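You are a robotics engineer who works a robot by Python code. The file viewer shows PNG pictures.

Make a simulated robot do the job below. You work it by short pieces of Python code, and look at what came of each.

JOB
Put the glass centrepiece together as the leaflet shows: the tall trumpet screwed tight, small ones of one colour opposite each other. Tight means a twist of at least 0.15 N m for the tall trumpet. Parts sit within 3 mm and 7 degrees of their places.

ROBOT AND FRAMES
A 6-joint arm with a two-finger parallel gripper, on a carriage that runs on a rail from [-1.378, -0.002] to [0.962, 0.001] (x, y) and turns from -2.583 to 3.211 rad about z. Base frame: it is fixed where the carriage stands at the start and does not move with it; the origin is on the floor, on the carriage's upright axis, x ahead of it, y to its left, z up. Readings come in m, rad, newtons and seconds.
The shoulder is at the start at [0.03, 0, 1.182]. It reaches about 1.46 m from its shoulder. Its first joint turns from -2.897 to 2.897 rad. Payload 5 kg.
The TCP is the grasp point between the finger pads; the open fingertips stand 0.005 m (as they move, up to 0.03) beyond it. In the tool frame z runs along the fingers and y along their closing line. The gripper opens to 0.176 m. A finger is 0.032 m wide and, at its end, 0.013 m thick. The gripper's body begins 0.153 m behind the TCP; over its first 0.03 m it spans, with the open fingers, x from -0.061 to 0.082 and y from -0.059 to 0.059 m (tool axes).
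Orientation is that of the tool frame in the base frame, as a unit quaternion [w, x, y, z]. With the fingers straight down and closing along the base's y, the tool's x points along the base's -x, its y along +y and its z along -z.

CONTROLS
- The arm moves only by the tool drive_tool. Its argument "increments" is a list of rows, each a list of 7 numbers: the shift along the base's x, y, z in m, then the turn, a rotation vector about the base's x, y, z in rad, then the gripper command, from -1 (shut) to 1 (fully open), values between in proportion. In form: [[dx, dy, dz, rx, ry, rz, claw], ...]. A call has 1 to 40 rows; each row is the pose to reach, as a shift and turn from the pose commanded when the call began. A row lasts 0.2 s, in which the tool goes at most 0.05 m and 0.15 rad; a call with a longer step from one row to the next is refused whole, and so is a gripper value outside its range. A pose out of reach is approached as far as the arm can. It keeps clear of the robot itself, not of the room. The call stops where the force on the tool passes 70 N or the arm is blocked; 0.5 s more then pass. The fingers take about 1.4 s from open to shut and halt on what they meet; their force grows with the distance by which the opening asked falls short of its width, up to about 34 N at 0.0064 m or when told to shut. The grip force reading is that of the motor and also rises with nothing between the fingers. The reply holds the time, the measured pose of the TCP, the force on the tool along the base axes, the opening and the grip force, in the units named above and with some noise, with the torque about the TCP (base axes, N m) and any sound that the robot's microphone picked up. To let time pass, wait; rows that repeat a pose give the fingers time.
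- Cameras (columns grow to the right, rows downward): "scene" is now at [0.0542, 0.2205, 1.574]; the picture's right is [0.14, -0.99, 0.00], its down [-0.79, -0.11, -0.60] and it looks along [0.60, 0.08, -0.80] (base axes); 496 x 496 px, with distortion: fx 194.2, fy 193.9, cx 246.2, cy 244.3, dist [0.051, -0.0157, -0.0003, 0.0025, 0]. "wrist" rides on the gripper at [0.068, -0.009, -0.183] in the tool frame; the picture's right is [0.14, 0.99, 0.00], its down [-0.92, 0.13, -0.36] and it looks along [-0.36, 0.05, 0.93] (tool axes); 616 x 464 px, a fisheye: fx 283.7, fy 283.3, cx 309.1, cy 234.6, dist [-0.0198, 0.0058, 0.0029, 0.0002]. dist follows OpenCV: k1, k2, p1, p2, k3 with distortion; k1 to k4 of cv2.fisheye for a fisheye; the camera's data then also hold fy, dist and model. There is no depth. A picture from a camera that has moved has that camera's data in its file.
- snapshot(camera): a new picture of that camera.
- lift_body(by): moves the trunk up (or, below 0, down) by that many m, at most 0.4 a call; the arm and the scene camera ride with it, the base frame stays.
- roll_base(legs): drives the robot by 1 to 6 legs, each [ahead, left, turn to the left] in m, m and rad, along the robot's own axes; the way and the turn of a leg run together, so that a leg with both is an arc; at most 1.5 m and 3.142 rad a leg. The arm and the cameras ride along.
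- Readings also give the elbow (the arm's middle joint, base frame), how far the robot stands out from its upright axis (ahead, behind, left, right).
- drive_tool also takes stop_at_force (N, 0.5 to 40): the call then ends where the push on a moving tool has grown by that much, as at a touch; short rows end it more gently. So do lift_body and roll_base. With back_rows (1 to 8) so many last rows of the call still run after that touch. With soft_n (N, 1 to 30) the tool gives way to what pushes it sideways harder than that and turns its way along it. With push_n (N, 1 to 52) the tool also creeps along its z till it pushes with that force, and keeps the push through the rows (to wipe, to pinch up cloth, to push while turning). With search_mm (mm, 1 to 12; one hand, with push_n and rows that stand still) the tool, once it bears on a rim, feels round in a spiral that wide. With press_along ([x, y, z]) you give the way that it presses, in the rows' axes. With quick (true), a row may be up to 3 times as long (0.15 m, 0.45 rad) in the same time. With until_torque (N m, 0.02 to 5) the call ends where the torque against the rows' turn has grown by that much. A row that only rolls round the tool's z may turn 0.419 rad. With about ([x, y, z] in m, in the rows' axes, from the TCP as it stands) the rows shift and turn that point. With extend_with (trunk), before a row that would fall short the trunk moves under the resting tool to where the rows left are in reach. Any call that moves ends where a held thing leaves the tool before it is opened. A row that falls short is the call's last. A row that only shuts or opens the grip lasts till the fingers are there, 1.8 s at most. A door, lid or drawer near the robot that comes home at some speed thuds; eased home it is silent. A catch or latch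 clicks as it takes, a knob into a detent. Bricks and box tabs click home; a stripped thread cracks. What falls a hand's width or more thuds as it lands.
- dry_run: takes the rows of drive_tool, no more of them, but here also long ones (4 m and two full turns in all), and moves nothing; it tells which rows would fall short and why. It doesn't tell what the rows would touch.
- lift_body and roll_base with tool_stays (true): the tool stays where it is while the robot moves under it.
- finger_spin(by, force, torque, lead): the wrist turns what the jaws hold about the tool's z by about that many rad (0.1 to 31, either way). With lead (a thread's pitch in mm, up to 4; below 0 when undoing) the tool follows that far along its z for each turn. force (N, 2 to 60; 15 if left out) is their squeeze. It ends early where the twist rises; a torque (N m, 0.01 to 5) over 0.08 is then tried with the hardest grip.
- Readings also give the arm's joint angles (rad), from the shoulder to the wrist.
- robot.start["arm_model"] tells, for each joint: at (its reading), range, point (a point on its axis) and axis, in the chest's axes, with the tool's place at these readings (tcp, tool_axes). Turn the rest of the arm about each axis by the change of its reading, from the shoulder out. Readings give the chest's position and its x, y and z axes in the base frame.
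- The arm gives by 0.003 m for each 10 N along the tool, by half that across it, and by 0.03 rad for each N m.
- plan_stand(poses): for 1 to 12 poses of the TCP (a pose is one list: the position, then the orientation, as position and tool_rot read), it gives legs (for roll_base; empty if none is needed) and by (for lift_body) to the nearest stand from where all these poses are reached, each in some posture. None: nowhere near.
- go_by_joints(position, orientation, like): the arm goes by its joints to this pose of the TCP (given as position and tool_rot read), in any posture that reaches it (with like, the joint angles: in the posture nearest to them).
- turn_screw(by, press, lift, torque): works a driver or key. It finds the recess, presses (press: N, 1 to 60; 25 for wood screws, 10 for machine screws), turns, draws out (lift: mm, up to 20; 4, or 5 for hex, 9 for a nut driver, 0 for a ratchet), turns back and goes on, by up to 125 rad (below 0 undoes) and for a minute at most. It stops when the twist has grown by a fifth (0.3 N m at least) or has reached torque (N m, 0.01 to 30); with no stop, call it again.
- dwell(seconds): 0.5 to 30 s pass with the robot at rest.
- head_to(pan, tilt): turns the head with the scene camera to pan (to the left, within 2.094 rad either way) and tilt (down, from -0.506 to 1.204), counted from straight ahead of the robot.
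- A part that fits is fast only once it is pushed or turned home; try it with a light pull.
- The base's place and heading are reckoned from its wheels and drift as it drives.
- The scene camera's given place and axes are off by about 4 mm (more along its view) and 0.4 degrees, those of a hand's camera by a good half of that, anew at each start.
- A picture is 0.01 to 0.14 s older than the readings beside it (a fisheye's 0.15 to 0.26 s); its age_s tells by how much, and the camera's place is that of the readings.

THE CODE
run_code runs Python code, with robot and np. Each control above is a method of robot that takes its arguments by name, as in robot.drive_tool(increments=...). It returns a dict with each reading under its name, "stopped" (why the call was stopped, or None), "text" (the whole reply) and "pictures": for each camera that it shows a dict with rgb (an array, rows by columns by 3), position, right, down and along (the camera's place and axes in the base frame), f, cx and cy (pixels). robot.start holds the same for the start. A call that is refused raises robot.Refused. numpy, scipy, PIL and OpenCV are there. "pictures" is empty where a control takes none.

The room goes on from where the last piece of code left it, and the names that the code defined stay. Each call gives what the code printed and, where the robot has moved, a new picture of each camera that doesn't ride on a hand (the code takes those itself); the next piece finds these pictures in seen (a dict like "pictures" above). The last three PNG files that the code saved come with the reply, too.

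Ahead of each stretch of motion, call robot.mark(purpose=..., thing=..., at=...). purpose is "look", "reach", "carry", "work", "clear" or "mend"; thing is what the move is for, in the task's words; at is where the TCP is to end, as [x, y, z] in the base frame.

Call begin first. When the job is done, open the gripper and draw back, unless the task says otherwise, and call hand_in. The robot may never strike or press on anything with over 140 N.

Request:
begin()

```text
The code runs in /workdir/runs/start0.
time: 0.0
position: [0.7745, -0.0503, 1.1792]
tool_rot: [0.0, 0.0, 1.0, 0.0]
force: [-1.0, 0.9, 0.9]
wrist_torque: [0.02, -0.02, 0.01]
width: 0.176
finger_force: 0.0
joint angles: [0.068, 0.469, 0.0, 1.703, 0.0, 0.97, -0.068]
elbow: [0.3635, -0.021, 1.7419]
trunk travel left (down, up): [-0.149, 0.201]
robot x, y, heading: [0.0017, 0.0015, 0.001]
stands out: [1.192, 1.608, 0.354, 0.247]
chest position: [-0.0008, 0.0003, 1.1818]
chest axes: [[1.0, 0.0, 0.0], [0.0, 1.0, 0.0], [0.0, 0.0, 1.0]]
head pan, tilt: [0.141, 0.925]
at 0 s; pictures: scene
```

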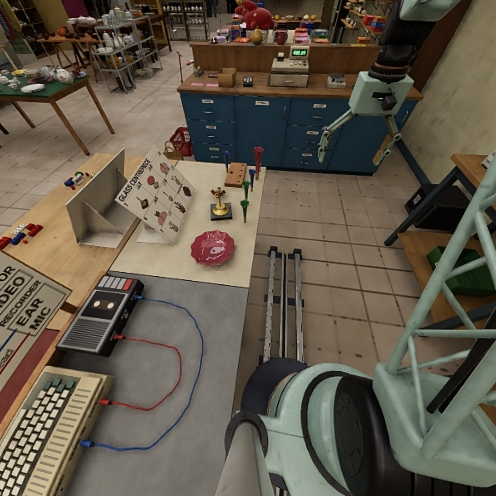

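```python
from PIL import Image
import cv2
print(robot.start.keys())
for k,v in robot.start.items():
    if k!='pictures': print(k,v)
s=robot.snapshot(camera='scene'); w=robot.snapshot(camera='wrist')
print(s['text'])
P=s['pictures']['scene']; W=w['pictures']['wrist']
print({k:v for k,v in P.items() if k!='rgb'})
print({k:v for k,v in W.items() if k!='rgb'})
def save(name,rgb,box=None,scale=1):
    im=Image.fromarray(np.asarray(rgb).astype(np.uint8))
    if box: im=im.crop(box)
    if scale!=1: im=im.resize((int(im.width*scale),int(im.height*scale)),Image.LANCZOS)
    im.save(name)
save('a.png',P['rgb'],(100,125,280,285),6)
save('b.png',W['rgb'],None,2)
```

```text
dict_keys(['stopped', 'text', 'time', 'position', 'tool_rot', 'force', 'wrist_torque', 'width', 'finger_force', 'joint angles', 'elbow', 'trunk travel left (down, up)', 'robot x, y, heading', 'stands out', 'chest position', 'chest axes', 'head pan, tilt', 'pictures', 'arm_model'])
stopped None
text time: 0.0
position: [0.7745, -0.0503, 1.1792]
tool_rot: [0.0, 0.0, 1.0, 0.0]
force: [-1.0, 0.9, 0.9]
wrist_torque: [0.02, -0.02, 0.01]
width: 0.176
finger_force: 0.0
joint angles: [0.068, 0.469, 0.0, 1.703, 0.0, 0.97, -0.068]
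elbow: [0.3635, -0.021, 1.7419]
trunk travel left (down, up): [-0.149, 0.201]
robot x, y, heading: [0.0017, 0.0015, 0.001]
stands out: [1.192, 1.608, 0.354, 0.247]
chest position: [-0.0008, 0.0003, 1.1818]
chest axes: [[1.0, 0.0, 0.0], [0.0, 1.0, 0.0], [0.0, 0.0, 1.0]]
head pan, tilt: [0.141, 0.925]
time 0.0
position [0.7745, -0.0503, 1.1792]
tool_rot [0.0, 0.0, 1.0, 0.0]
force [-1.0, 0.9, 0.9]
wrist_torque [0.02, -0.02, 0.01]
width 0.176
finger_force 0.0
joint angles [0.068, 0.469, 0.0, 1.703, 0.0, 0.97, -0.068]
elbow [0.3635, -0.021, 1.7419]
trunk travel left (down, up) [-0.149, 0.201]
robot x, y, heading [0.0017, 0.0015, 0.001]
stands out [1.192, 1.608, 0.354, 0.247]
chest position [-0.0008, 0.0003, 1.1818]
chest axes [[1.0, 0.0, 0.0], [0.0, 1.0, 0.0], [0.0, 0.0, 1.0]]
head pan, tilt [0.141, 0.925]
arm_model {'at': [0.06789, 0.4688, 0.0, 1.70274, 0.0, 0.97005, -0.06789], 'range': [[-2.86234, 2.86234], [-1.46608, 2.05949], [0.0, 0.0], [0.03491, 2.56563], [-2.86234, 2.86234], [-2.00713, 2.00713], [-3.00197, 3.00197]], 'point': [[0.03, 0.0, -0.178], [0.03, 0.0, 0.0], [0.1179, -0.006, 0.1739], [0.3629, -0.0226, 0.5592], [0.5122, -0.0328, 0.5112], [0.7754, -0.0507, 0.3304], [0.7754, -0.0507, 0.2604]], 'axis': [[0.0, 0.0, -1.0], [0.0678, 0.9977, 0.0], [0.0, 0.0, 0.0], [0.0678, 0.9977, 0.0], [0.823, -0.056, -0.5652], [0.0678, 0.9977, 0.0], [0.0001, 0.0, -1.0]], 'slides': [False, False, False, False, False, False, False], 'tcp': [0.7754, -0.0507, -0.0026], 'tool_axes': [[-1.0, 0.0, -0.0001], [0.0, 1.0, 0.0], [0.0001, 0.0, -1.0]]}
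taken
{'position': array([0.0542, 0.2205, 1.574 ]), 'right': array([ 0.1407, -0.99  ,  0.    ]), 'down': array([-0.7902, -0.1123, -0.6024]), 'along': array([ 0.5964,  0.0848, -0.7982]), 'f': 194.2, 'cx': 246.2, 'cy': 244.3, 'fy': 193.9, 'dist': array([ 0.051 , -0.0157, -0.0003,  0.0025,  0.    ]), 'model': 'radial', 'age_s': 0.039}
{'position': array([ 0.7089, -0.0605,  1.3618]), 'right': array([-1.381e-01,  9.904e-01,  7.000e-04]), 'down': array([0.9229, 0.1285, 0.3629]), 'along': array([ 0.3593,  0.0509, -0.9318]), 'f': 283.7, 'cx': 309.1, 'cy': 234.6, 'fy': 283.3, 'dist': array([-0.0198,  0.0058,  0.0029,  0.0002]), 'model': 'fisheye', 'age_s': 0.216}
at 0 s; pictures: a.png, b.png
```

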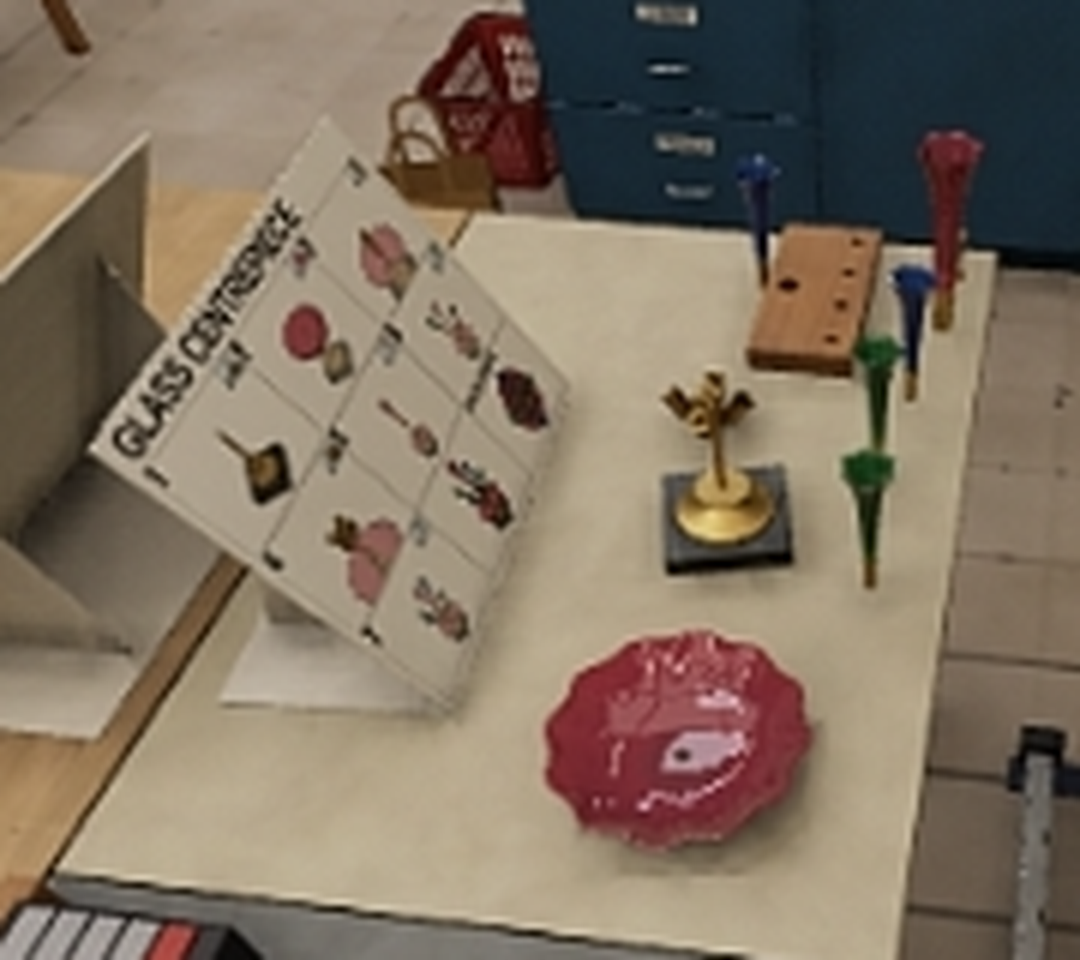

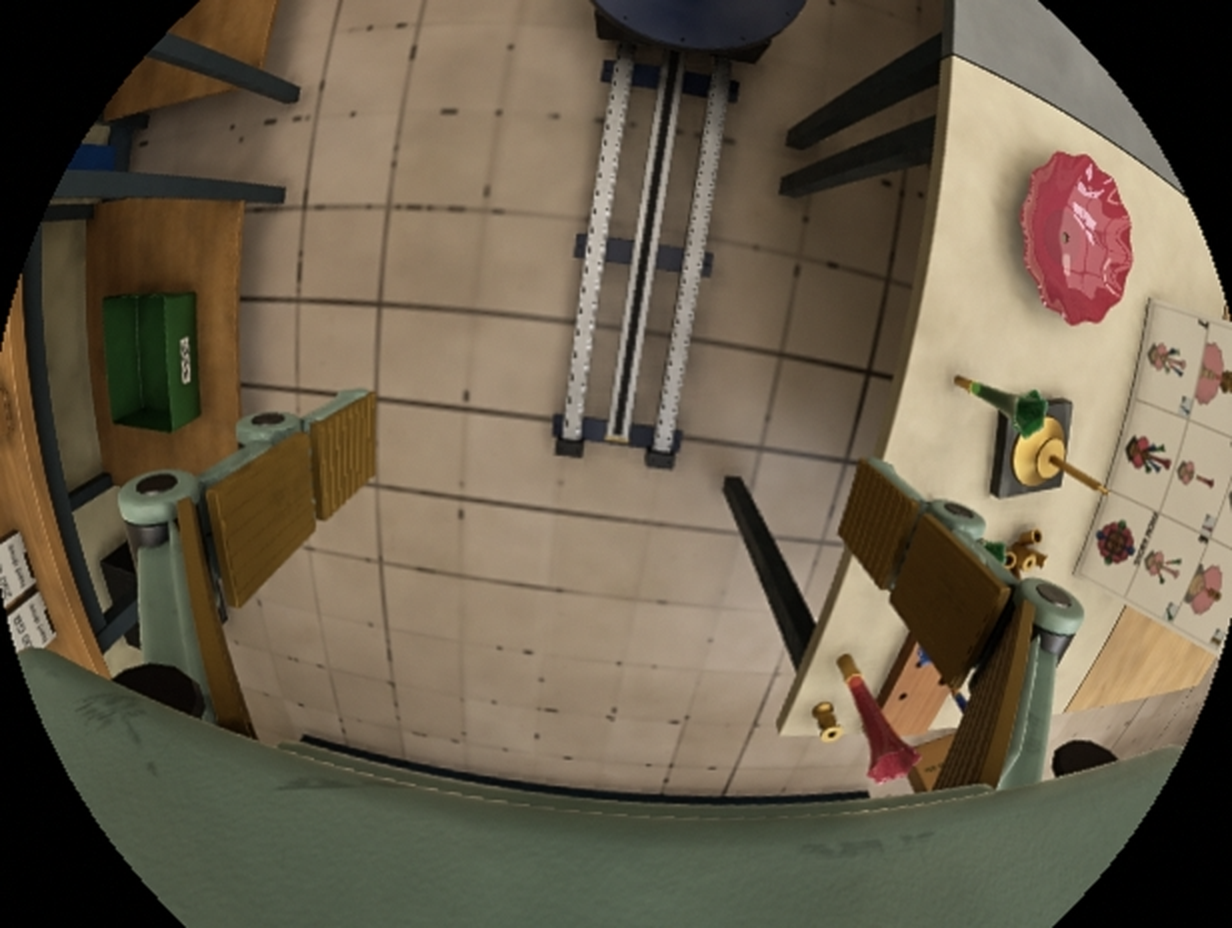

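```python
from scipy.spatial.transform import Rotation as Rot
def Kof(p): return np.array([[p['f'],0,p['cx']],[0,p['fy'],p['cy']],[0,0,1.]])
def Rof(p): return np.array([p['right'],p['down'],p['along']]).T
def ray(p,u,v):
    pt=np.array([[[u,v]]],float)
    if p['model']=='fisheye':
        x=(u-p['cx'])/p['f']; y=(v-p['cy'])/p['fy']; td=np.hypot(x,y); t=td; k=p['dist']
        for i in range(20): t=td/(1+k[0]*t**2+k[1]*t**4+k[2]*t**6+k[3]*t**8)
        d=np.array([x/max(td,1e-9)*np.sin(t),y/max(td,1e-9)*np.sin(t),np.cos(t)])
    else:
        q=cv2.undistortPointsIter(pt,Kof(p),np.array(p['dist']),None,None,(3,100,1e-9))[0,0]; d=np.array([q[0],q[1],1])
    d=Rof(p)@d
    return np.array(p['position']),d/np.linalg.norm(d)
def proj(p,X):
    X=np.atleast_2d(np.array(X,float)); c=(X-p['position'])@Rof(p)
    if p['model']=='fisheye':
        r=np.hypot(c[:,0],c[:,1]); t=np.arctan2(r,c[:,2]); k=p['dist']; td=t*(1+k[0]*t**2+k[1]*t**4+k[2]*t**6+k[3]*t**8)
        return np.stack([p['cx']+p['f']*td*c[:,0]/np.maximum(r,1e-9),p['cy']+p['fy']*td*c[:,1]/np.maximum(r,1e-9)],1)
    return cv2.projectPoints(c,np.zeros(3),np.zeros(3),Kof(p),np.array(p['dist']))[0][:,0]
def onz(p,u,v,z):
    o,d=ray(p,u,v); return o+d*(z-o[2])/d[2]
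def tri(*obs):
    A=np.zeros((3,3));b=np.zeros(3);rs=[ray(*o) for o in obs]
    for o,d in rs:
        M=np.eye(3)-np.outer(d,d);A+=M;b+=M@o
    X=np.linalg.solve(A,b)
    return X.round(4),[round(float(np.linalg.norm(np.cross(X-o,d))),4) for o,d in rs]
np.set_printoptions(precision=4,suppress=True)
P0,W0=P,W
sp=lambda x,y:(P0,100+(x+.5)/6-.5,125+(y+.5)/6-.5)
wp=lambda x,y:(W0,(x+.5)/2-.5,(y+.5)/2-.5)
print('dish hole',tri(sp(683,755),wp(1066,238)))
print('green foot',tri(sp(869,586),wp(957,380)))
print('green top',tri(sp(868,465),wp(1032,412)))
print('red foot',tri(sp(942,328),wp(845,660)))
print('red top',tri(sp(951,148),wp(893,765)))
print('table corner',tri(sp(997,254),wp(783,734)))
print('rod top',tri(sp(713,378),wp(1106,491)))
print('rod base',tri(sp(721,485),wp(1052,460)))
save('a.png',W['rgb'],(380,130,616,410),5)
```

```text
dish hole (array([0.5553, 0.4474, 0.8257]), [0.0006, 0.0006])
green foot (array([0.7613, 0.3294, 0.8185]), [0.002, 0.002])
green top (array([0.7586, 0.3286, 0.958 ]), [0.0027, 0.0027])
red foot (array([1.1492, 0.3078, 0.8179]), [0.0019, 0.0019])
red top (array([1.1533, 0.3085, 1.007 ]), [0.0032, 0.0032])
table corner (array([1.2913, 0.2611, 0.8219]), [0.0016, 0.0016])
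rod top (array([0.8149, 0.4625, 0.9798]), [0.0061, 0.0061])
rod base (array([0.8173, 0.471 , 0.8692]), [0.0013, 0.0013])
at 0 s; pictures: a.png
```

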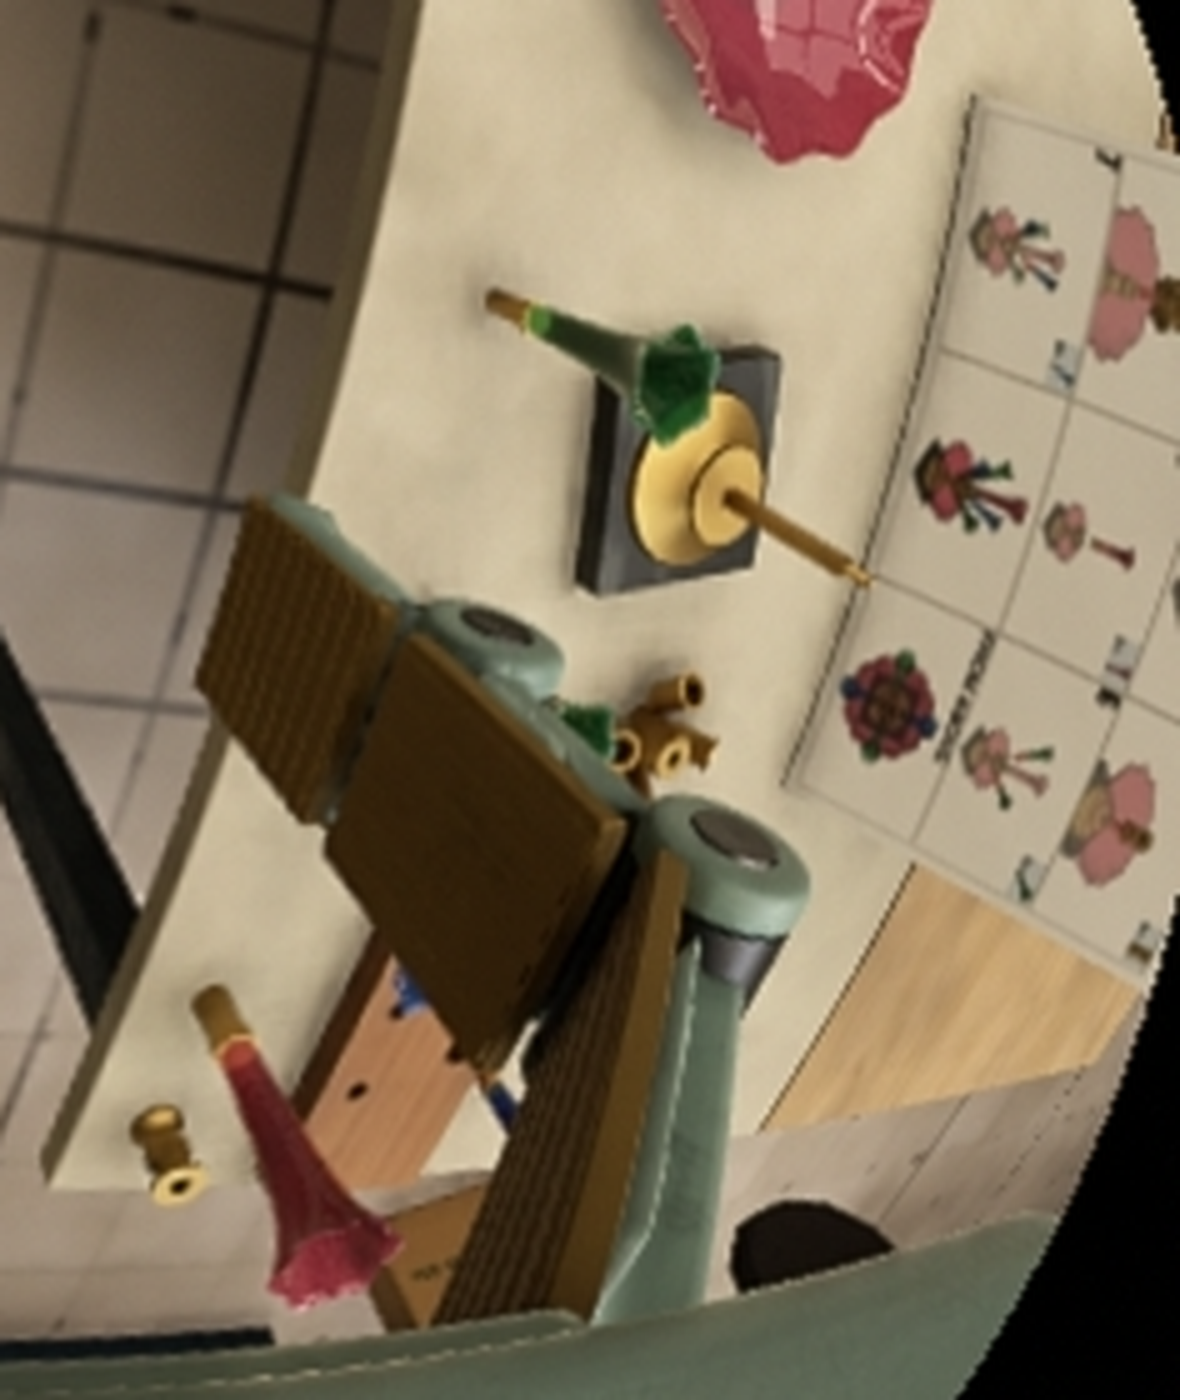

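```python
ZT=0.82
w5=lambda x,y:(W0,380+(x+.5)/5-.5,130+(y+.5)/5-.5)
print('spacer foot',onz(*w5(156,1125),ZT))
print('spider top',tri(sp(703,420),w5(672,757)),tri(sp(713,380),w5(672,757)))
for n,q in dict(green2=(878,448),blue1=(910,399),blue2=(764,283),rackA=(750,367),rackB=(851,377),lf1=(452,715),lf2=(570,392)).items(): print(n,onz(*sp(*q),ZT))
print('leaflet corners',tri(sp(452,712),w5(975,95)),tri(sp(570,388),w5(786,786)))
for z in (0.84,0.85,0.86,0.87):
    print(z,[onz(*sp(*q),z)[:2] for q in [(545,765),(813,735),(700,630),(660,848)]],[onz(*wp(*q),z)[:2] for q in [(1020,222),(1133,240),(1075,152),(1080,324)]])
# averaged pictures
def avg(cam,n=6):
    ps=[robot.snapshot(camera=cam)['pictures'][cam] for i in range(n)]
    p=dict(ps[-1]); p['rgb']=np.mean([q['rgb'].astype(float) for q in ps],0)
    for k in ('position','right','down','along'): p[k]=np.mean([q[k] for q in ps],0)
    return p
PA=avg('scene'); WA=avg('wrist')
save('a.png',PA['rgb'],(110,135,200,250),10)
print(robot.snapshot(camera='scene').keys())
```

```text
spacer foot [1.2398 0.3048 0.82  ]
spider top (array([0.9646, 0.5317, 0.8292]), [0.009, 0.009]) (array([0.9584, 0.5089, 0.8668]), [0.0059, 0.0059])
green2 [0.9463 0.3492 0.82  ]
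blue1 [1.0253 0.3277 0.82  ]
blue2 [1.2042 0.5152 0.82  ]
rackA [1.0539 0.4996 0.82  ]
rackB [1.0523 0.3927 0.82  ]
lf1 [0.5721 0.6438 0.82  ]
lf2 [0.9866 0.6727 0.82  ]
leaflet corners (array([0.5719, 0.6422, 0.824 ]), [0.0004, 0.0004]) (array([0.9908, 0.6735, 0.8211]), [0.0005, 0.0005])
0.84 [array([0.5223, 0.5455]), array([0.5791, 0.3477]), array([0.6732, 0.4604]), array([0.463 , 0.4401])] [array([0.5662, 0.3569]), array([0.5158, 0.5622]), array([0.4496, 0.4328]), array([0.6505, 0.4847])]
0.85 [array([0.5159, 0.5411]), array([0.572, 0.346]), array([0.6648, 0.4571]), array([0.4574, 0.4371])] [array([0.5689, 0.3489]), array([0.5195, 0.5503]), array([0.4546, 0.4233]), array([0.6516, 0.4743])]
0.86 [array([0.5095, 0.5366]), array([0.5648, 0.3443]), array([0.6563, 0.4539]), array([0.4519, 0.4341])] [array([0.5716, 0.3409]), array([0.5232, 0.5384]), array([0.4596, 0.4138]), array([0.6528, 0.4638])]
0.87 [array([0.5031, 0.5322]), array([0.5576, 0.3425]), array([0.6479, 0.4506]), array([0.4463, 0.4311])] [array([0.5744, 0.3329]), array([0.5269, 0.5264]), array([0.4645, 0.4044]), array([0.6539, 0.4534])]
dict_keys(['stopped', 'text', 'taken', 'pictures'])
at 0 s; pictures: a.png
```

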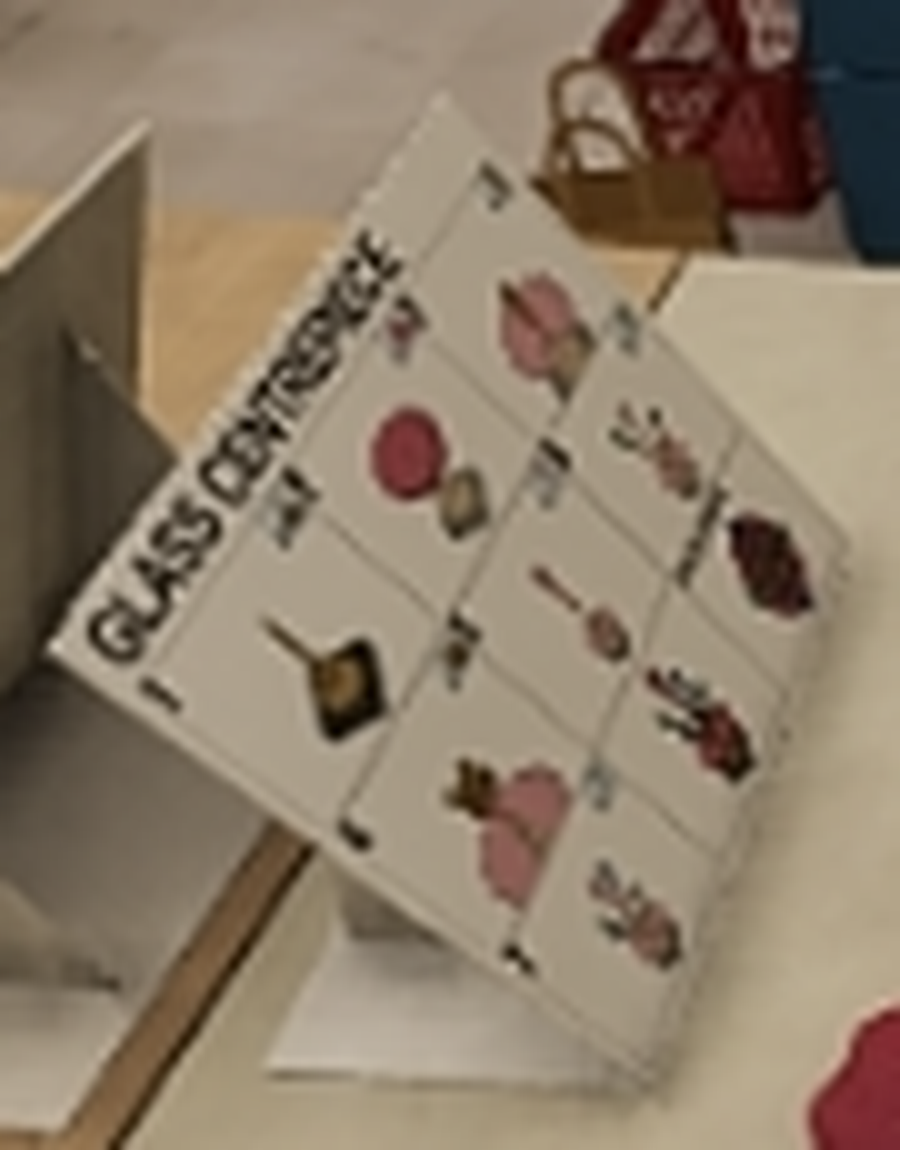

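```python
from scipy.spatial.transform import Slerp
from scipy.optimize import least_squares
from scipy.ndimage import gaussian_filter1d
def q2R(q): return Rot.from_quat([q[1],q[2],q[3],q[0]])
def R2q(R):
    q=R.as_quat(); return [float(q[3]),float(q[0]),float(q[1]),float(q[2])]
ST=dict(p=np.array(robot.start['position']),R=q2R(robot.start['tool_rot']),g=1.0,last=robot.start)
RD=q2R([0,0,1,0])
def claw(w): return float(np.clip(2*w/0.176-1,-1,1))
def brief(r):
    print('t',r.get('time'),'stop:',r['stopped'],'| p',r['position'],'q',r['tool_rot'],'F',r['force'],'T',r['wrist_torque'],'w',r['width'],'ff',r['finger_force'],'\n  j',r['joint angles'])
    known=('time','position','tool_rot','force:','wrist_torque','width','finger_force','joint angles','elbow','trunk travel','robot x','stands out','chest','head pan')
    for l in r['text'].split('\n'):
        if not l.startswith(known): print('  >',l)
def path(wps,v=0.04,w=0.12,smooth=0.6,ease=True,p0=None,R0=None,g0=None):
    ps=[ST['p'] if p0 is None else p0];Rs=[ST['R'] if R0 is None else R0];gs=[ST['g'] if g0 is None else g0]
    for (p,R,g) in wps:
        ps.append(ps[-1] if p is None else np.array(p,float));Rs.append(Rs[-1] if R is None else R);gs.append(gs[-1] if g is None else g)
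    T=[0]
    for i in range(1,len(ps)):
        T.append(T[-1]+max(np.linalg.norm(ps[i]-ps[i-1])/v,(Rs[i]*Rs[i-1].inv()).magnitude()/w,1e-3))
    T=np.array(T);N=600;tt=np.linspace(0,T[-1],N)
    PP=np.stack([np.interp(tt,T,[p[k] for p in ps]) for k in range(3)],1)
    Q=Slerp(T,Rot.concatenate(Rs))(np.clip(tt,0,T[-1])).as_quat()
    for i in range(1,N):
        if Q[i]@Q[i-1]<0: Q[i]*=-1
    G=np.interp(tt,T,gs)
    if len(wps)>1 and smooth:
        sg=smooth/(T[-1]/N)
        def sm(A):
            B=np.concatenate([2*A[0]-A[:0:-1],A,2*A[-1]-A[-2::-1]]); return gaussian_filter1d(B,sg,axis=0)[N-1:2*N-1]
        PP=sm(PP);Q=sm(Q)
    n=1
    while True:
        sp_=np.array([min(1,(i+.7)/2.5,(n-i-.3)/2.5) if ease else 1 for i in range(n)])
        if sp_.sum()>=T[-1]-1e-6: break
        n+=1
    s=np.cumsum(sp_)/sp_.sum()*T[-1]
    rows=[]
    for t in s:
        p=np.array([np.interp(t,tt,PP[:,k]) for k in range(3)]);q=np.array([np.interp(t,tt,Q[:,k]) for k in range(4)])
        rows.append([*map(float,p-ps[0]),*map(float,(Rot.from_quat(q)*Rs[0].inv()).as_rotvec()),float(np.interp(t,tt,G))])
    return rows,(ps[-1],Rs[-1],gs[-1])
def sync(r):
    ST['p']=np.array(r['position']);ST['R']=q2R(r['tool_rot']);ST['last']=r
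def go(wps,v=0.04,w=0.12,smooth=0.6,ease=True,hold=0,dry=False,**kw):
    rows,end=path(wps,v,w,smooth,ease)
    rows+= [rows[-1]]*hold
    if dry:
        print(len(rows),robot.dry_run(increments=rows)['text']);return
    r=robot.drive_tool(increments=rows,**kw)
    ST['last']=r;ST['g']=end[2]
    if r['stopped'] or any(k in kw for k in('push_n','soft_n')): sync(r)
    else: ST['p'],ST['R']=end[0],end[1]
    brief(r);return r
AM=robot.start['arm_model']
def fk(q,chest=None):
    r=ST['last'];c=np.array(r['chest position']) if chest is None else np.array(chest);A=np.array(r['chest axes']).T
    R=np.eye(3);t=np.zeros(3);pts=[]
    for i in range(7):
        a=np.array(AM['axis'][i]);p=np.array(AM['point'][i]);pts.append(c+A@(R@p+t))
        if np.linalg.norm(a)<.5: continue
        Ri=Rot.from_rotvec(a/np.linalg.norm(a)*(q[i]-AM['at'][i])).as_matrix()
        t=t+R@(p-Ri@p);R=R@Ri
    return c+A@(R@np.array(AM['tcp'])+t),Rot.from_matrix(A@R@np.array(AM['tool_axes']).T),np.array(pts)
def ik(p,R,q0=None,chest=None):
    q0=np.array(ST['last']['joint angles'] if q0 is None else q0,float);idx=[0,1,3,4,5,6]
    lo=np.array(AM['range'])[idx,0];hi=np.array(AM['range'])[idx,1]
    def f(x):
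        q=np.zeros(7);q[idx]=x;a,b,_=fk(q,chest);return np.r_[a-p,0.3*(b*R.inv()).as_rotvec()]
    s=least_squares(f,np.clip(q0[idx],lo+1e-3,hi-1e-3),bounds=(lo,hi));q=np.zeros(7);q[idx]=s.x
    return q.round(3),round(float(np.linalg.norm(s.fun)),4)
Rx=lambda d:Rot.from_euler('x',d,degrees=True);Ry=lambda d:Rot.from_euler('y',d,degrees=True);Rz=lambda d:Rot.from_euler('z',d,degrees=True)
go([([0.78,0.40,1.15],Rx(45)*RD,None)],dry=True)
print(ik([0.78,0.40,1.15],Rx(45)*RD))
for yaw in (0,-30,-60,-90):
  for tl in (30,45,60):
    d=Rz(yaw).apply([0,1,0])
    print(yaw,tl,ik(np.array([.555,.445,.85])-0.09*d,Rz(yaw)*Rx(tl)*RD),ik(np.array([.816,.468,1.03])-0.09*d,Rz(yaw)*Rx(tl)*RD))
```

```text
14 every row is in reach
(array([-0.215,  0.606,  0.   ,  1.76 ,  1.06 ,  0.914, -0.528]), 0.0)
0 30 (array([-0.344,  0.791,  0.   ,  2.308,  1.844,  0.511, -1.489]), 0.0) (array([-0.262,  0.728,  0.   ,  1.678,  0.783,  0.754, -0.327]), 0.0)
0 45 (array([-0.223,  0.886,  0.   ,  2.335,  1.869,  0.806, -1.678]), 0.0) (array([-0.179,  0.769,  0.   ,  1.737,  1.141,  0.872, -0.702]), 0.0)
0 60 (array([-0.125,  1.014,  0.   ,  2.319,  1.801,  1.081, -1.786]), 0.0) (array([-0.113,  0.844,  0.   ,  1.768,  1.378,  1.069, -0.961]), 0.0)
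-30 30 (array([-0.51 ,  0.785,  0.   ,  2.527,  2.72 ,  0.675, -1.71 ]), 0.0) (array([-0.357,  0.61 ,  0.   ,  1.956,  1.135,  0.359, -0.16 ]), 0.0)
-30 45 (array([-0.405,  0.905,  0.   ,  2.566,  2.596,  1.027, -1.774]), 0.0235) (array([-0.289,  0.634,  0.   ,  2.095,  1.938,  0.548, -1.013]), 0.0)
-30 60 (array([-0.283,  1.109,  0.   ,  2.566,  2.421,  1.434, -1.923]), 0.0379) (array([-0.23 ,  0.714,  0.   ,  2.19 ,  2.199,  0.895, -1.349]), 0.0)
-60 30 (array([-0.806,  0.788,  0.   ,  2.563,  0.211, -0.727,  1.658]), 0.0) (array([-0.541,  0.568,  0.   ,  2.057,  0.905, -0.011,  0.681]), 0.0)
-60 45 (array([-0.882,  0.889,  0.   ,  2.566,  0.333, -1.003,  1.669]), 0.0446) (array([-0.543,  0.588,  0.   ,  2.23 ,  0.031, -0.462,  1.557]), 0.0)
-60 60 (array([-1.012,  1.138,  0.   ,  2.566,  0.529, -1.52 ,  1.82 ]), 0.0689) (array([-0.545,  0.678,  0.   ,  2.358,  0.023, -0.941,  1.568]), 0.0)
-90 30 (array([-1.026,  0.784,  0.   ,  2.391,  0.979, -0.541,  1.626]), 0.0) (array([-0.723,  0.614,  0.   ,  1.946,  2.027, -0.377,  0.167]), 0.0)
-90 45 (array([-1.148,  0.89 ,  0.   ,  2.443,  0.994, -0.878,  1.798]), 0.0) (array([-0.792,  0.639,  0.   ,  2.081,  1.256, -0.558,  0.989]), 0.0)
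-90 60 (array([-1.251,  1.034,  0.   ,  2.444,  1.096, -1.179,  1.916]), 0.0) (array([-0.853,  0.718,  0.   ,  2.174,  0.989, -0.896,  1.331]), 0.0)
at 0 s; pictures: scene
```

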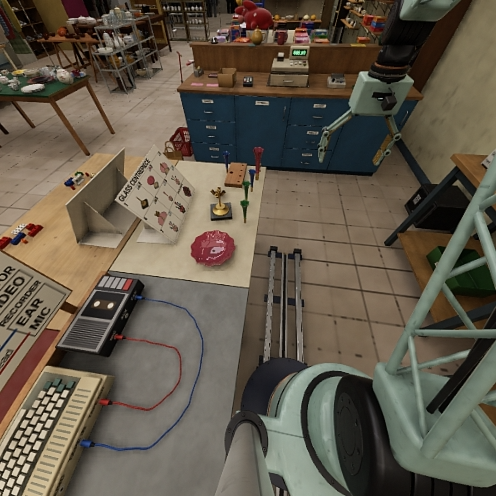

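```python
robot.mark(purpose='look',thing='leaflet',at=[0.77,0.41,1.14])
r=go([([0.77,0.41,1.14],Rx(45)*RD,None)],v=0.045)
W1=avg('wrist');print({k:v for k,v in W1.items() if k!='rgb'})
save('a.png',np.rot90(W1['rgb']),None,2.4)
```

```text
t 3.1 stop: None | p [0.7697, 0.41, 1.141] q [0.001, -0.001, 0.925, 0.379] F [0.7, -0.1, 1.4] T [0.0, 0.04, 0.0] w 0.176 ff 0.1 
  j [-0.234, 0.604, 0.0, 1.784, 1.075, 0.887, -0.545]
  > joints allow a turn about the tool's z of: [3.491, -2.443]
{'position': array([0.7035, 0.2747, 1.2645]), 'right': array([-0.1414,  0.7063,  0.6937]), 'down': array([ 0.9223, -0.1608,  0.3515]), 'along': array([ 0.3598,  0.6895, -0.6286]), 'f': 283.7, 'cx': 309.1, 'cy': 234.6, 'fy': 283.3, 'dist': array([-0.0198,  0.0058,  0.0029,  0.0002]), 'model': 'fisheye', 'age_s': 0.215}
at 3 s; pictures: scene, a.png
```

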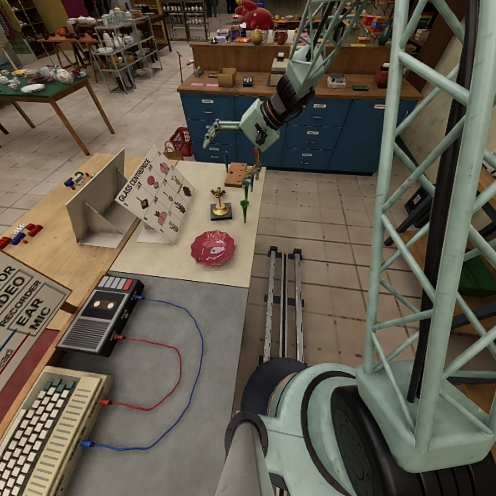

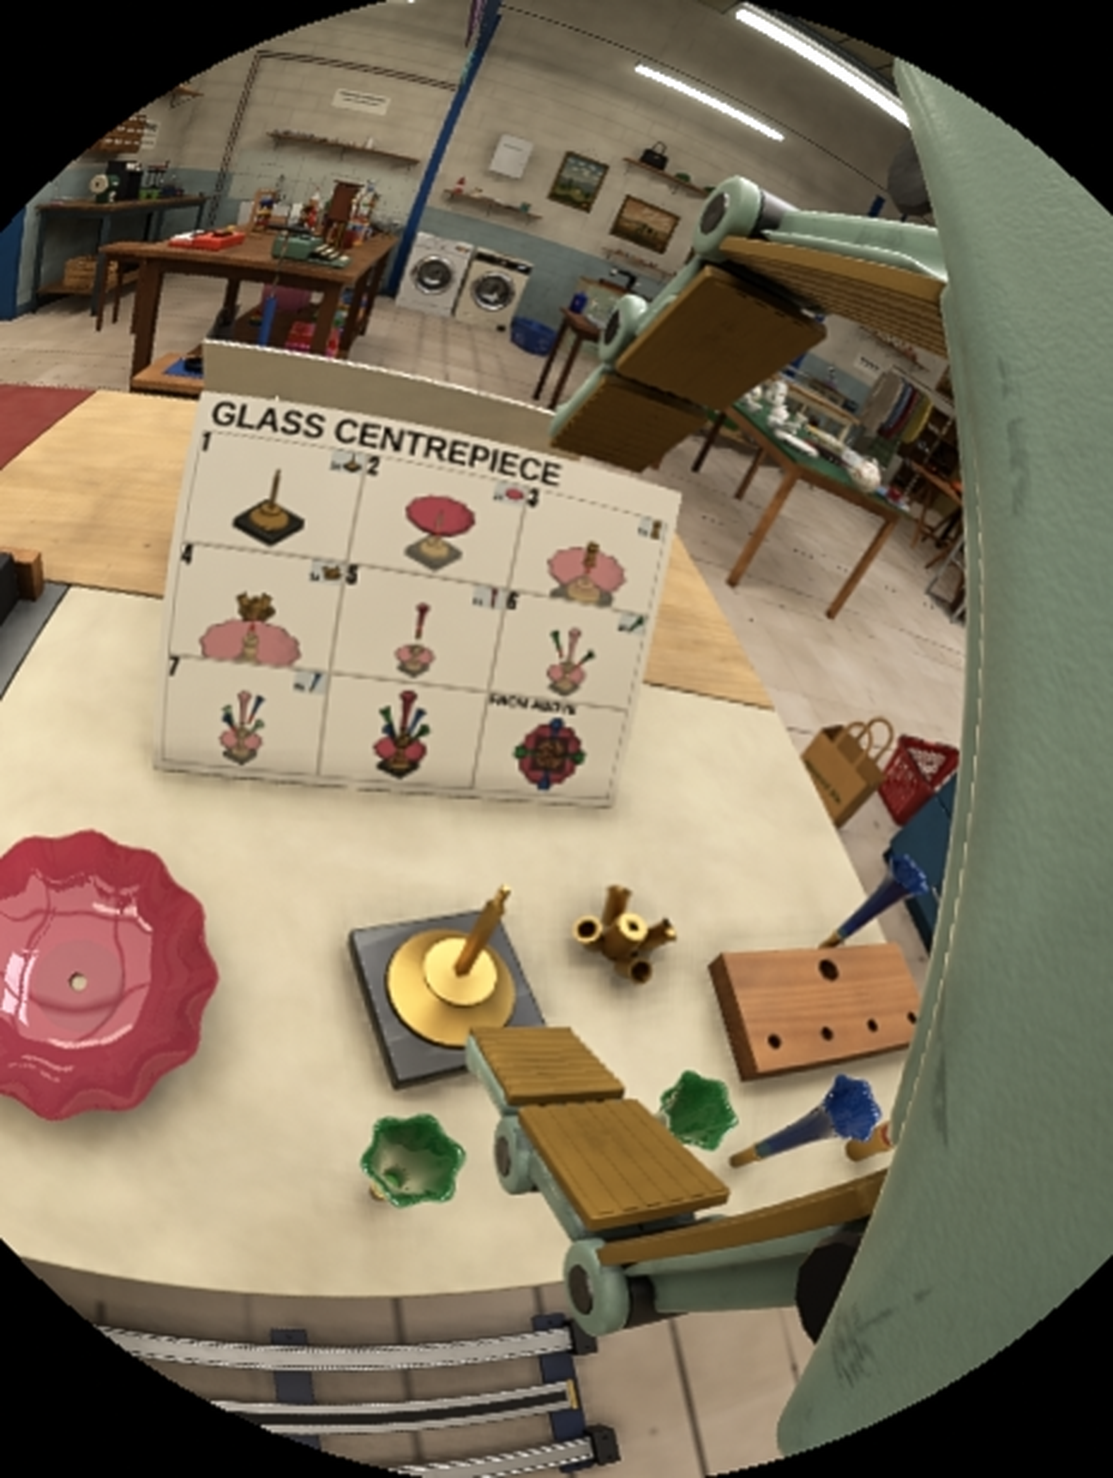

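```python
W1=avg('wrist',16)
def view(p,X,half,n=900,up=(0,0,1)):
    # virtual pinhole aimed at X; half = half-width in m at X
    X=np.array(X,float);o=np.array(p['position']);a=X-o;d=np.linalg.norm(a);a/=d
    rt=np.cross(a,up);rt/=np.linalg.norm(rt);dn=np.cross(a,rt);f=n/2*d/half
    V=dict(position=o,right=rt,down=dn,along=a,f=f,fy=f,cx=n/2,cy=n/2,dist=np.zeros(5),model='radial')
    m=n//10+1;g=np.linspace(0,n,m);u,v=np.meshgrid(g,g)
    D=o+((u.ravel()-n/2)/f)[:,None]*rt+((v.ravel()-n/2)/f)[:,None]*dn+a
    uv=proj(p,D).reshape(m,m,2)
    from scipy.interpolate import RectBivariateSpline as RB
    ii=np.arange(n);mx=RB(g,g,uv[...,0])(ii,ii).astype(np.float32);my=RB(g,g,uv[...,1])(ii,ii).astype(np.float32)
    V['rgb']=np.clip(cv2.remap(np.asarray(p['rgb'],np.float32),mx,my,cv2.INTER_LANCZOS4),0,255)
    return V
save('a.png',view(W1,[0.775,0.72,0.975],0.26,1400)['rgb'])
V1s=view(W1,[0.88,0.49,0.89],0.13,1200);save('b.png',V1s['rgb'])
V1d=view(W1,[0.555,0.445,0.84],0.13,1000,up=(0,1,0));save('c.png',V1d['rgb'])
```

```text
at 3 s; pictures: a.png, b.png, c.png
```

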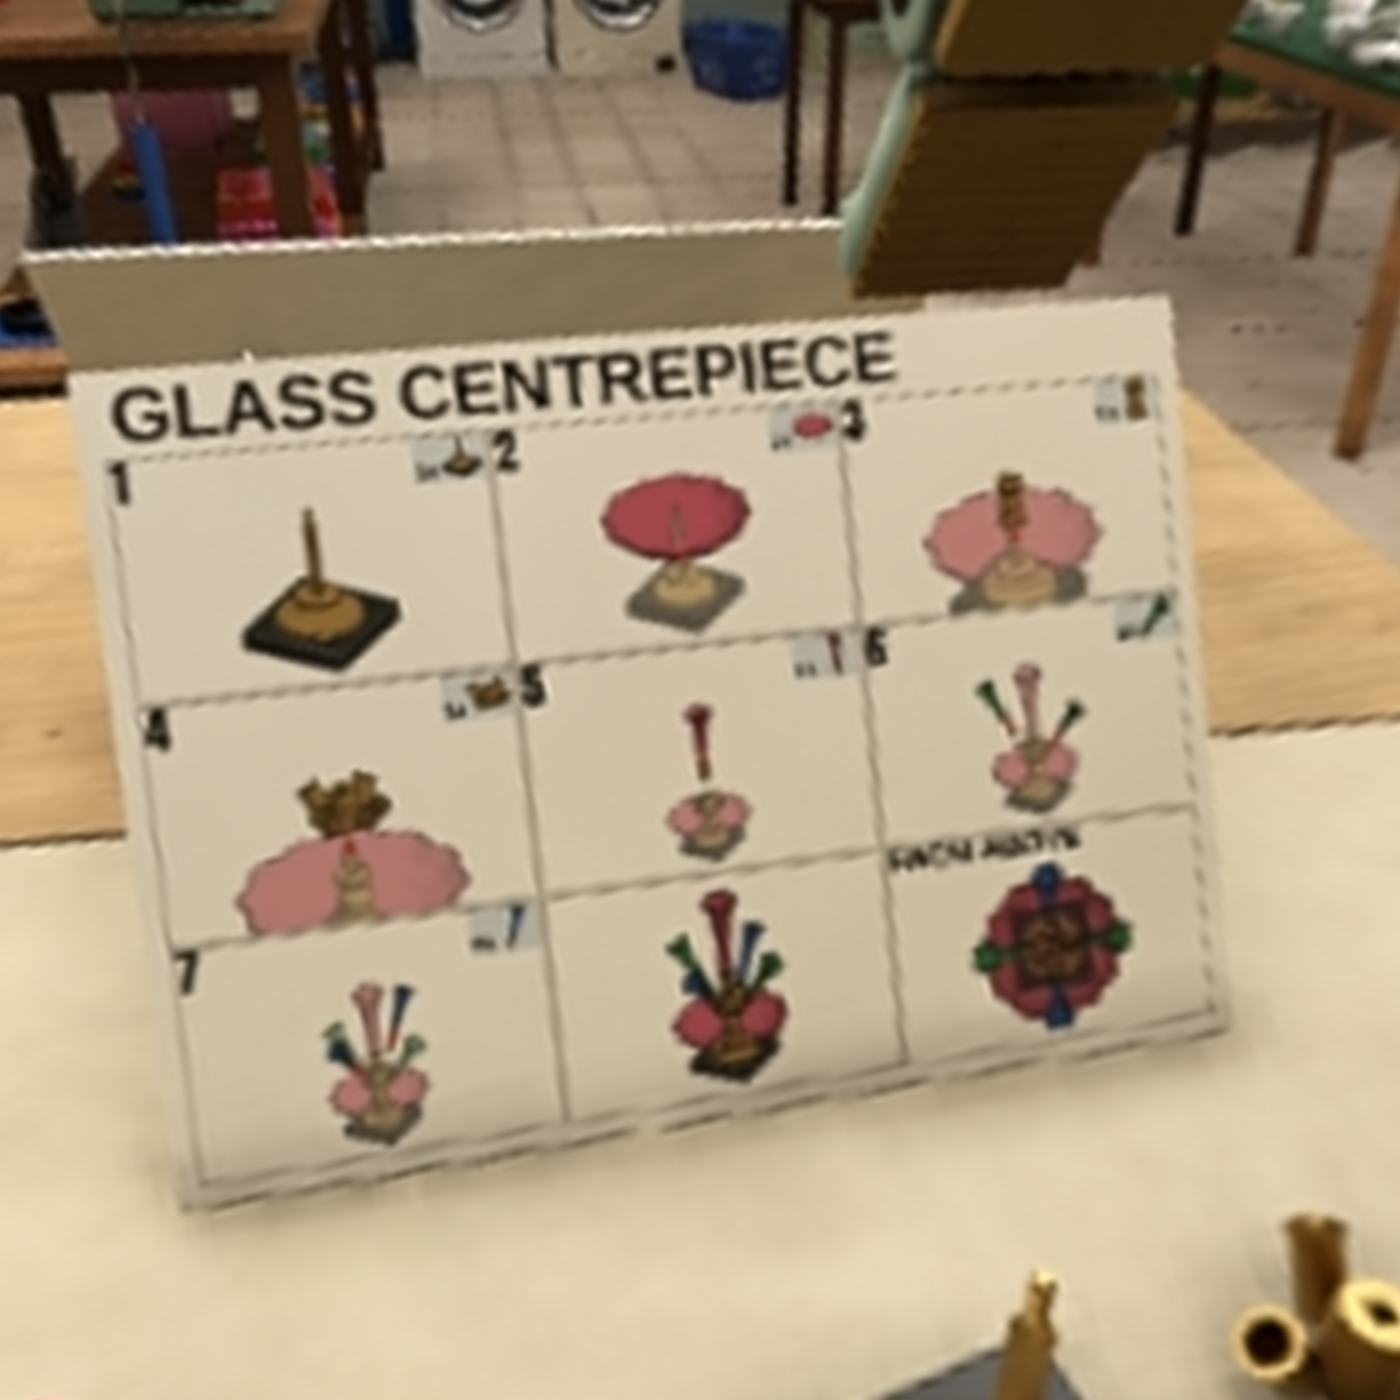

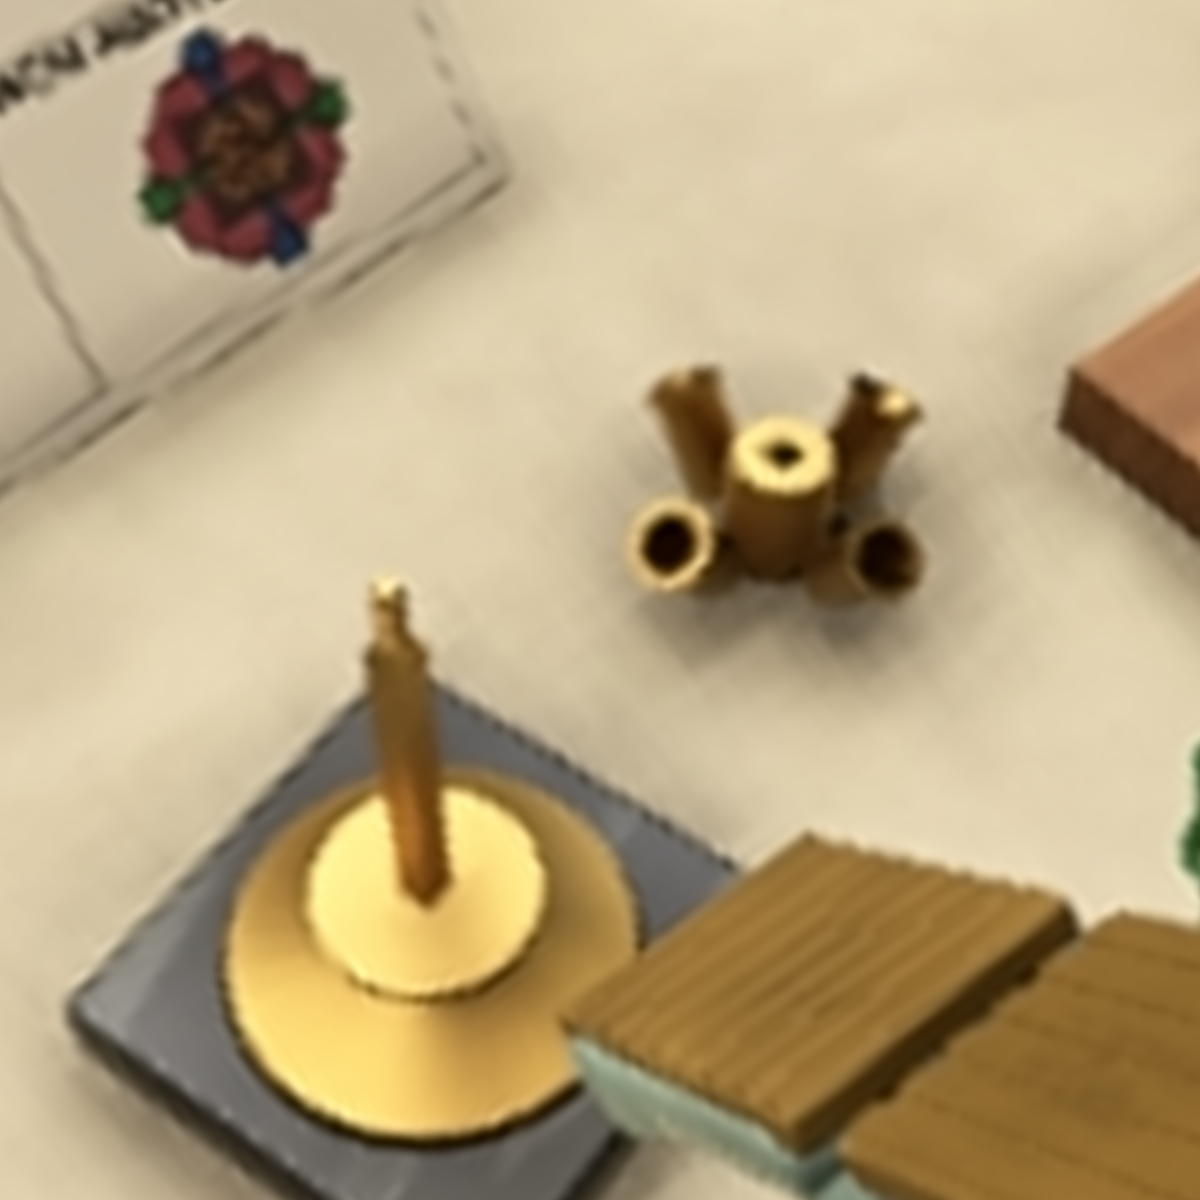

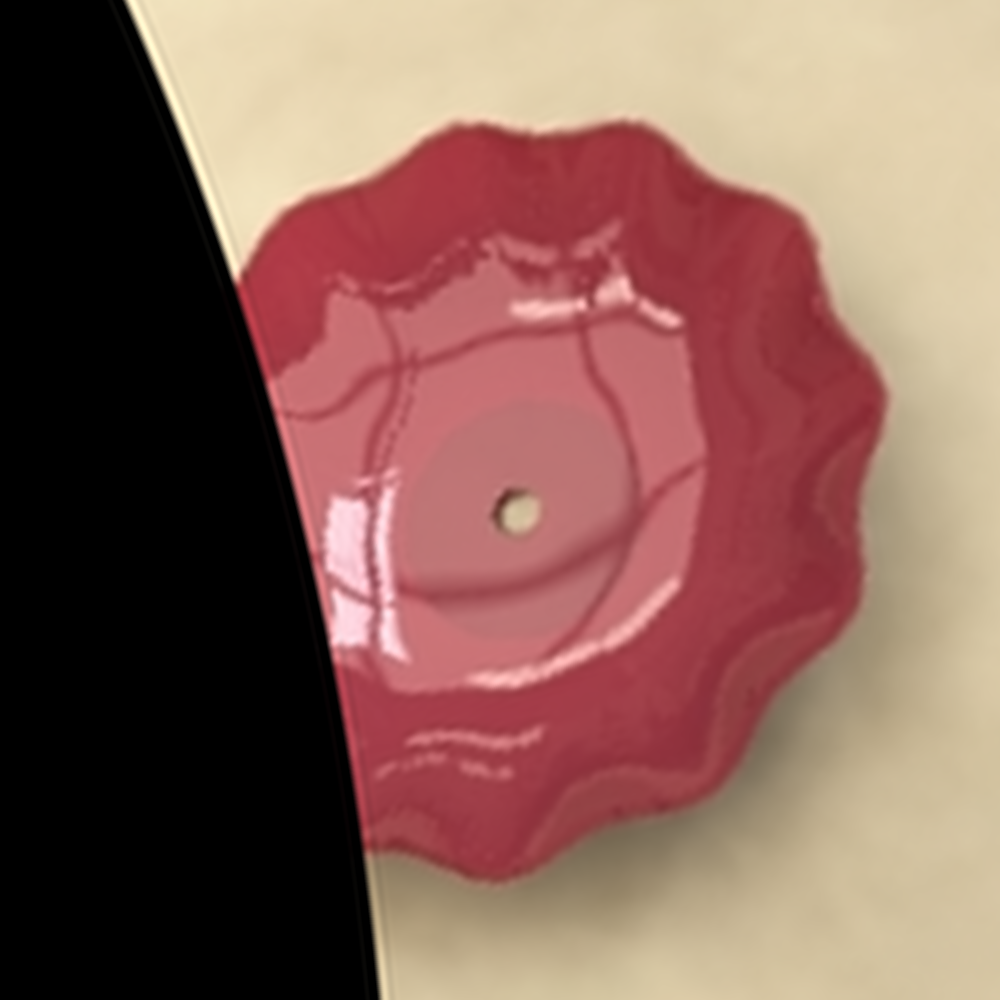

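```python
from PIL import ImageDraw
from scipy.spatial import cKDTree
def dish_contour(p,C=[0.555,0.445,0.845]):
    V=view(p,C,0.14,1000);im=V['rgb']
    red=(im[...,0]-im[...,1])/(im[...,0]+im[...,1]+20)
    m=(red>0.16).astype(np.uint8);m=cv2.morphologyEx(m,cv2.MORPH_CLOSE,np.ones((9,9)))
    cs,_=cv2.findContours(m,cv2.RETR_EXTERNAL,cv2.CHAIN_APPROX_NONE);c=max(cs,key=cv2.contourArea)[:,0]
    dark=cv2.dilate((im.sum(2)<15).astype(np.uint8),np.ones((25,25)))
    c=c[dark[c[:,1],c[:,0]]==0]
    return V,c[::6].astype(float)
DC=[dish_contour(p) for p in (PA,WA,W1)]
ph=np.linspace(0,2*np.pi,3000)
def rim(x):
    cx,cy,R,a,Z,b,p0=x[:7];w=np.cos(12*(ph-p0));r=R+a*w
    return np.stack([cx+r*np.cos(ph),cy+r*np.sin(ph),Z+b*w],1)
def res(x):
    out=[]
    for i,(V,c) in enumerate(DC):
        uv=proj(V,rim(x))+(x[7+2*i:9+2*i] if i<2 else 0)
        out.append(cKDTree(uv).query(c)[0]*[.3,.6,1][i])
    return np.r_[np.concatenate(out),x[7:]*0.5]
best=min([least_squares(res,[.553,.443,.097,.003,.86,0.001,p0,0,0,0,0],x_scale=[.001]*6+[.02]+[3]*4,loss='soft_l1') for p0 in (0,.17,.35)],key=lambda s:s.cost)
print(best.x,best.cost,np.degrees(best.x[6]))
ims=[]
for i,(V,c) in enumerate(DC):
    im=Image.fromarray(V['rgb'].astype(np.uint8));d=ImageDraw.Draw(im)
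    for u in proj(V,rim(best.x))[::12]: d.ellipse([u[0]-1,u[1]-1,u[0]+1,u[1]+1],fill='blue')
    ims.append(np.array(im))
save('a.png',np.hstack(ims[:2]))
print(tri((V1d,516,511),wp(1066,238),sp(683,755)))
```

```text
[ 0.554   0.4469  0.1005  0.003   0.8553  0.0001  0.0696  0.3818 -6.0018
  0.4048  5.5847] 248.08838873888544 3.98532677273235
(array([0.555 , 0.4471, 0.8261]), [0.0004, 0.0005, 0.0007])
at 3 s; pictures: a.png
```

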